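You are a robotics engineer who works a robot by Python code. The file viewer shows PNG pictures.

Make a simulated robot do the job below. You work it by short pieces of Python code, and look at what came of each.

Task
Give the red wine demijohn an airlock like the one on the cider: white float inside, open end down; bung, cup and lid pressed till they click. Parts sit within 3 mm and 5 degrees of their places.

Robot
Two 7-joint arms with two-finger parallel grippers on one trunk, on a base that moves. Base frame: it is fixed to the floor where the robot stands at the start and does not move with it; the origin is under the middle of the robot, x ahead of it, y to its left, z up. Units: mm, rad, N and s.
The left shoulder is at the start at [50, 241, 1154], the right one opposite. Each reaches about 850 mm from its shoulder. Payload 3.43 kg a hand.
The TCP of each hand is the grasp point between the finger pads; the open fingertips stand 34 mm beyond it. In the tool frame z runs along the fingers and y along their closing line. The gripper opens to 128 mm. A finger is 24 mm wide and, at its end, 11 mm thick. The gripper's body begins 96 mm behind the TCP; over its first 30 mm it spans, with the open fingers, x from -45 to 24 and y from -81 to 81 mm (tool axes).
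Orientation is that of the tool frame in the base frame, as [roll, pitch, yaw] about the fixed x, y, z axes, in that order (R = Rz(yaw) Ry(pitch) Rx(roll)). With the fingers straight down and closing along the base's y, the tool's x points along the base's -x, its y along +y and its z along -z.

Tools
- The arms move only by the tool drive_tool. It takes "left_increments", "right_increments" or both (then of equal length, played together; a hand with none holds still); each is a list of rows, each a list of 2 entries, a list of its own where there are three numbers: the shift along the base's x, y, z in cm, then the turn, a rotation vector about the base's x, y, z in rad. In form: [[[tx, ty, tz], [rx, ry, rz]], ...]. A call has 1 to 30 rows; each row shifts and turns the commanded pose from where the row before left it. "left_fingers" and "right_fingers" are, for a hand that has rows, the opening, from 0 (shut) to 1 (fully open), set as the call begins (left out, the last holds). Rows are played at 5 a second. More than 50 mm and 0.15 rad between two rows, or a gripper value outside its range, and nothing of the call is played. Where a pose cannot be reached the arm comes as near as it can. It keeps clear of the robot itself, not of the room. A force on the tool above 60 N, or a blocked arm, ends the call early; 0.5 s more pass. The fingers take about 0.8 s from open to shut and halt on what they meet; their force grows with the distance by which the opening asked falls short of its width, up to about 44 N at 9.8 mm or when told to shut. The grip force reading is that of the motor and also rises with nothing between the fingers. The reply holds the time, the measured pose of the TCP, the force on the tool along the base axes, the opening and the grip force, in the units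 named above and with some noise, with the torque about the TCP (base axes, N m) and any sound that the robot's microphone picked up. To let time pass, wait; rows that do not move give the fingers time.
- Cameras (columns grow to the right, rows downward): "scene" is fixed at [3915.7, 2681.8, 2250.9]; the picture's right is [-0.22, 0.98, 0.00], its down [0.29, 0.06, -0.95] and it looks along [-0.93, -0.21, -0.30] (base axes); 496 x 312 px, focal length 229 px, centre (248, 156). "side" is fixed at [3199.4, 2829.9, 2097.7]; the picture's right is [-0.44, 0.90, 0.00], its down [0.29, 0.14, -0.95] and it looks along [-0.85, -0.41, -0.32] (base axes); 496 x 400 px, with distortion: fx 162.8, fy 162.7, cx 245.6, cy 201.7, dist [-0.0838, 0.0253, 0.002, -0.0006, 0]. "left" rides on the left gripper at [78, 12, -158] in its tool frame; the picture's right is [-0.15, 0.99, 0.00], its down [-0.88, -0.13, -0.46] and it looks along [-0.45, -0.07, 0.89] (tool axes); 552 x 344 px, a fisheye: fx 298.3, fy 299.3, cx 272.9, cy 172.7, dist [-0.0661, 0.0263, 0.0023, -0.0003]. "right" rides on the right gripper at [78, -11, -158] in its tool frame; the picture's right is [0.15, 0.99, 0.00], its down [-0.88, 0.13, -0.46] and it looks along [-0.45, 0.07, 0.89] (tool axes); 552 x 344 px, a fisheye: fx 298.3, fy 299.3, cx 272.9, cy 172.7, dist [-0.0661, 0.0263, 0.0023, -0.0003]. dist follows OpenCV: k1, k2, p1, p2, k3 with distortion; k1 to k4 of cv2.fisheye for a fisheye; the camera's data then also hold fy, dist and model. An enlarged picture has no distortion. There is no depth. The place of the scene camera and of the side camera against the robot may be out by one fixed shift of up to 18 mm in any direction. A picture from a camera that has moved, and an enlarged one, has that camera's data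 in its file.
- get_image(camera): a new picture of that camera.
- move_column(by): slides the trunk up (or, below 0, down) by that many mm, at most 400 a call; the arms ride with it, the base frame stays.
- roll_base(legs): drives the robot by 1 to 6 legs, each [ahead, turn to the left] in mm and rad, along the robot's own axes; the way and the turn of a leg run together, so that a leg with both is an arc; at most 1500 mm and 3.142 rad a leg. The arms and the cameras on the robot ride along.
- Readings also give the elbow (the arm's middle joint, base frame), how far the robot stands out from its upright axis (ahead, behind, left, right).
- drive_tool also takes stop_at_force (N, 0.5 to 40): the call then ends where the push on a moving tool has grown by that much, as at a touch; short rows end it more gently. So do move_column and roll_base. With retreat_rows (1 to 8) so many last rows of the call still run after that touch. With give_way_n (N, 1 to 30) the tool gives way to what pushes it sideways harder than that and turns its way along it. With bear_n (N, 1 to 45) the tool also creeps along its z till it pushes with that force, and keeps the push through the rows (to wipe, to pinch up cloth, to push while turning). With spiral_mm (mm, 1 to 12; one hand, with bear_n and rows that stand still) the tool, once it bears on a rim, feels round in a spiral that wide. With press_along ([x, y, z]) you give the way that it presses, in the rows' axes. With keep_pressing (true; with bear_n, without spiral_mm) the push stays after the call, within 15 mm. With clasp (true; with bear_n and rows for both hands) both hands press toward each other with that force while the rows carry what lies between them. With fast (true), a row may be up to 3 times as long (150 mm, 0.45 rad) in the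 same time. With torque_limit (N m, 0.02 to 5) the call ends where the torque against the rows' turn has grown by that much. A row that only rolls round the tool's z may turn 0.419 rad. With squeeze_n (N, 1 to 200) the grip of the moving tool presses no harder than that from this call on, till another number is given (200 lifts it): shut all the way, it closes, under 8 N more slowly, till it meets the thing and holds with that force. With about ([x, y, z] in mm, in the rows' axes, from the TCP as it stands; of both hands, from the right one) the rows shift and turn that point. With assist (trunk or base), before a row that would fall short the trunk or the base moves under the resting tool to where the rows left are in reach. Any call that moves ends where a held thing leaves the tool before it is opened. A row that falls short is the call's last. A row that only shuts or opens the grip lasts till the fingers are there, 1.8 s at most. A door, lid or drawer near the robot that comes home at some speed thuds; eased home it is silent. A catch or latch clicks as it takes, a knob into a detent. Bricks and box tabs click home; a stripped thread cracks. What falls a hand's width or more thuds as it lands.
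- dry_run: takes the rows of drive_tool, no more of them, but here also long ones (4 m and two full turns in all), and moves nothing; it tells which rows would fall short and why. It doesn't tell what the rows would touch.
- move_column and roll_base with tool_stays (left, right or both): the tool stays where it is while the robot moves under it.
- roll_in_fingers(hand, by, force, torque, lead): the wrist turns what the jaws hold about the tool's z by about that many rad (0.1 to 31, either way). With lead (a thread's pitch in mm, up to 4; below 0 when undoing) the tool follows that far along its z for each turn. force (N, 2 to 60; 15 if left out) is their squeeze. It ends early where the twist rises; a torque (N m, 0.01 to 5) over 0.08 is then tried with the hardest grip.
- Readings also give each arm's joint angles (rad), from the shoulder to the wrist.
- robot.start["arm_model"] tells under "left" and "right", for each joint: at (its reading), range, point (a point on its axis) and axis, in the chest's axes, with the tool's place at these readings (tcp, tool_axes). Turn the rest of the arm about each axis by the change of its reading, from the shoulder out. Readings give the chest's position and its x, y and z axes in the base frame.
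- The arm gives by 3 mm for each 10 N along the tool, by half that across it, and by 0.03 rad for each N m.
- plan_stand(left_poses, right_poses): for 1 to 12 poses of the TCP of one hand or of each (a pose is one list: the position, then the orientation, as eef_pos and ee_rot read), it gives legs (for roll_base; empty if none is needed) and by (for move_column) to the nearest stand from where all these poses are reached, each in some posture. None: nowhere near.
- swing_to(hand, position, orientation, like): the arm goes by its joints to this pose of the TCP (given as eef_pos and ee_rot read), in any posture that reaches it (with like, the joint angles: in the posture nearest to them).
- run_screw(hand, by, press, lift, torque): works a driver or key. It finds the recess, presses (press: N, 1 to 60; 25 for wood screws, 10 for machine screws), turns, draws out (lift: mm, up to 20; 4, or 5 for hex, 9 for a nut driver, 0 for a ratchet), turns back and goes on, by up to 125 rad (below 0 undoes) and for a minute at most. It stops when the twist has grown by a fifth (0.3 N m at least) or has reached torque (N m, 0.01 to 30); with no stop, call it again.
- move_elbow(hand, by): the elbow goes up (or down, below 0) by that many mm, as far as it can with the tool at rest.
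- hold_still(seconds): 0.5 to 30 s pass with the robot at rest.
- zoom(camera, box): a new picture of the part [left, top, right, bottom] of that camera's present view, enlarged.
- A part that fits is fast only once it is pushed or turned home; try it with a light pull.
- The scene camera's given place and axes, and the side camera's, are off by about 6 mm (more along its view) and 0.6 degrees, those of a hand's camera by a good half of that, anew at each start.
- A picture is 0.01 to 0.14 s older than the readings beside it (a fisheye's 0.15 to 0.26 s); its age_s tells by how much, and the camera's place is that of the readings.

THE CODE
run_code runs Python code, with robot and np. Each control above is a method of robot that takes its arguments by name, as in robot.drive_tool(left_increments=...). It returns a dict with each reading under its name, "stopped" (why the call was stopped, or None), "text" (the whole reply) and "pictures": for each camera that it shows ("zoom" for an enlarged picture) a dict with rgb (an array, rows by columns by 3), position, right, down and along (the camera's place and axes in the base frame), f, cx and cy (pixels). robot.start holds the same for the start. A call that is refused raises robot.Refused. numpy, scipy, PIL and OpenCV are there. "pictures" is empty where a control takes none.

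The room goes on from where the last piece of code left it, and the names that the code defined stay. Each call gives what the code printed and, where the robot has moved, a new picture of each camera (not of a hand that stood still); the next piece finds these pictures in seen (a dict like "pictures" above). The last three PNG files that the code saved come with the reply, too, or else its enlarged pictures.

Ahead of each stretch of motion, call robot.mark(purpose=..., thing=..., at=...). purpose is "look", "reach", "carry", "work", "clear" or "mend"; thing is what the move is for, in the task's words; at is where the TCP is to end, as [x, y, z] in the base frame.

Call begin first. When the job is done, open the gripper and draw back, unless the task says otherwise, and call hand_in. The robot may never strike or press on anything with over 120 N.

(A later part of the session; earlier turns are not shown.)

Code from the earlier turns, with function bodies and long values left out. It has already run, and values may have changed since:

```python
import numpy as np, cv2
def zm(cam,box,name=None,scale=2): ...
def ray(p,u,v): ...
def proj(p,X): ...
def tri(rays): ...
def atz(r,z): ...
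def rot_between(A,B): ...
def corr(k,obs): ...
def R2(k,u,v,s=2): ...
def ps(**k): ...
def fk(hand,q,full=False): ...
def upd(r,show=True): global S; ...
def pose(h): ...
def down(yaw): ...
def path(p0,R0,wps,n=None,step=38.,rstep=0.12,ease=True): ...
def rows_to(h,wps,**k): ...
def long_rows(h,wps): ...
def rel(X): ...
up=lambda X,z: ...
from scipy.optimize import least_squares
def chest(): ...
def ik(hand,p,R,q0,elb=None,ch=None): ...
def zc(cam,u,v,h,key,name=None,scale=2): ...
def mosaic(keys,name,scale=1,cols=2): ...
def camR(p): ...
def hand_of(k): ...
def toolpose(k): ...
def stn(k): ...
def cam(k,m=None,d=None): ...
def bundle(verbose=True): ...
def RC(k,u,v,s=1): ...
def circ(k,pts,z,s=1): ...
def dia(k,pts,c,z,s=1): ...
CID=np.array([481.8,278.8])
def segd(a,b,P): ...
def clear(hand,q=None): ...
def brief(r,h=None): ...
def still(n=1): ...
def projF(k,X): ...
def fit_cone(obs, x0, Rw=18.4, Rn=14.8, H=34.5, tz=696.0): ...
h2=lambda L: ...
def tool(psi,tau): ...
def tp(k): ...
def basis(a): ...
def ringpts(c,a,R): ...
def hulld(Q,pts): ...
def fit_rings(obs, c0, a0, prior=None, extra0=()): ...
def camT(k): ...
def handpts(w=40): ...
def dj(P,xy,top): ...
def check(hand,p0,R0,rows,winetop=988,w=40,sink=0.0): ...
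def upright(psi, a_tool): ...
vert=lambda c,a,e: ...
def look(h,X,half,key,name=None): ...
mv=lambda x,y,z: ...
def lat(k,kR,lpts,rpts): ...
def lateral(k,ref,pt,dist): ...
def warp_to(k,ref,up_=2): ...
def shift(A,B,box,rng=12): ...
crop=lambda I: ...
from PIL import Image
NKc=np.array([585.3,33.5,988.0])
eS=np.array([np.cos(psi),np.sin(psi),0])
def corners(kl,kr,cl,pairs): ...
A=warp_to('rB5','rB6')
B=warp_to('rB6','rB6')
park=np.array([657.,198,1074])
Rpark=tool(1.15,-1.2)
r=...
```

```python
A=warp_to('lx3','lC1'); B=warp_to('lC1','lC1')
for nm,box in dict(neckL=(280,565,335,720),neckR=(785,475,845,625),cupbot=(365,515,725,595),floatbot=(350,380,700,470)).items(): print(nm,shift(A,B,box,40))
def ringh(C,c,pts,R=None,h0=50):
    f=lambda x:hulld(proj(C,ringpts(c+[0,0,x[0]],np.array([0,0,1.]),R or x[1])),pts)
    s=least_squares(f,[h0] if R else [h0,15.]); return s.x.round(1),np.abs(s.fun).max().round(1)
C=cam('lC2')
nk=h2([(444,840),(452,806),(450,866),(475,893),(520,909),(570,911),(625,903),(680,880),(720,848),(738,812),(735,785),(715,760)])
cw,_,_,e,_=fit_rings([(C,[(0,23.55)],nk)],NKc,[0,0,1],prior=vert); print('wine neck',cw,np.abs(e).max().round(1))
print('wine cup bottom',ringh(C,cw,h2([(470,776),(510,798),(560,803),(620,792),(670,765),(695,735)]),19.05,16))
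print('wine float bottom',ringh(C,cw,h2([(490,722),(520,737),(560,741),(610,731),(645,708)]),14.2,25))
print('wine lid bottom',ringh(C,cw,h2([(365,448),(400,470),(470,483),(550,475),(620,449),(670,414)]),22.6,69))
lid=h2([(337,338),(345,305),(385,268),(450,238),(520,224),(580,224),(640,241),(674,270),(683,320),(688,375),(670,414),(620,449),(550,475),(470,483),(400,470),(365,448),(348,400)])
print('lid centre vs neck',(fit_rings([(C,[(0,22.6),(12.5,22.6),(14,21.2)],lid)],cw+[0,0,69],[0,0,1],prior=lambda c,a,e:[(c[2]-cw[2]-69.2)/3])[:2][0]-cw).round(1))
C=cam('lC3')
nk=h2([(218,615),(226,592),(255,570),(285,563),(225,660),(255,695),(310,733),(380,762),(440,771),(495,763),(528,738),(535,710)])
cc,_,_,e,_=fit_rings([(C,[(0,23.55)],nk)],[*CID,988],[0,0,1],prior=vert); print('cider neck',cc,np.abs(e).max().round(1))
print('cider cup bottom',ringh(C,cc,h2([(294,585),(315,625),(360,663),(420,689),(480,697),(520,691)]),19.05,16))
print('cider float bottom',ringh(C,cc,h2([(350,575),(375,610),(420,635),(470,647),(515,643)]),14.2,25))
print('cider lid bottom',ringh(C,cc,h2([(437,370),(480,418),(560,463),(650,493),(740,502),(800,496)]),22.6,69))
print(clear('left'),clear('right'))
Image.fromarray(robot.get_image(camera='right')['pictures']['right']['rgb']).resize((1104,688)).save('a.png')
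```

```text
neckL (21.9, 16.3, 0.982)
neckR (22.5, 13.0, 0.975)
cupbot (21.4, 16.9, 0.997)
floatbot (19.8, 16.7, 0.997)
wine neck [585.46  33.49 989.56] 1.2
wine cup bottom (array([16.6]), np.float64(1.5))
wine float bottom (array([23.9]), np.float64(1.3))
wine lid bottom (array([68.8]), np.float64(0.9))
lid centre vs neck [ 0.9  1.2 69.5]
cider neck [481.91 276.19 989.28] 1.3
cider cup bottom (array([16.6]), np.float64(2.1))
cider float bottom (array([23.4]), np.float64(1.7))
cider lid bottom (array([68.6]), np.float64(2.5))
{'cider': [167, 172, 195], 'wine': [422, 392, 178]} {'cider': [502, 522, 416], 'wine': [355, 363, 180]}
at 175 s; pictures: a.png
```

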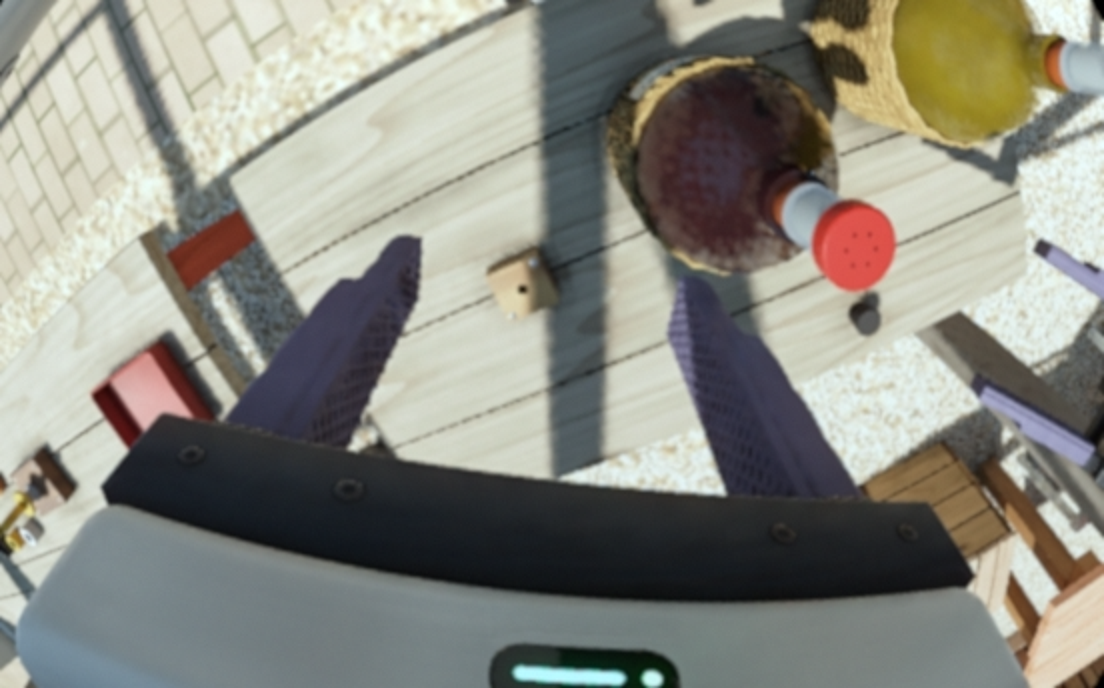

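Request:
hand_in()

```text
Handed in.
```

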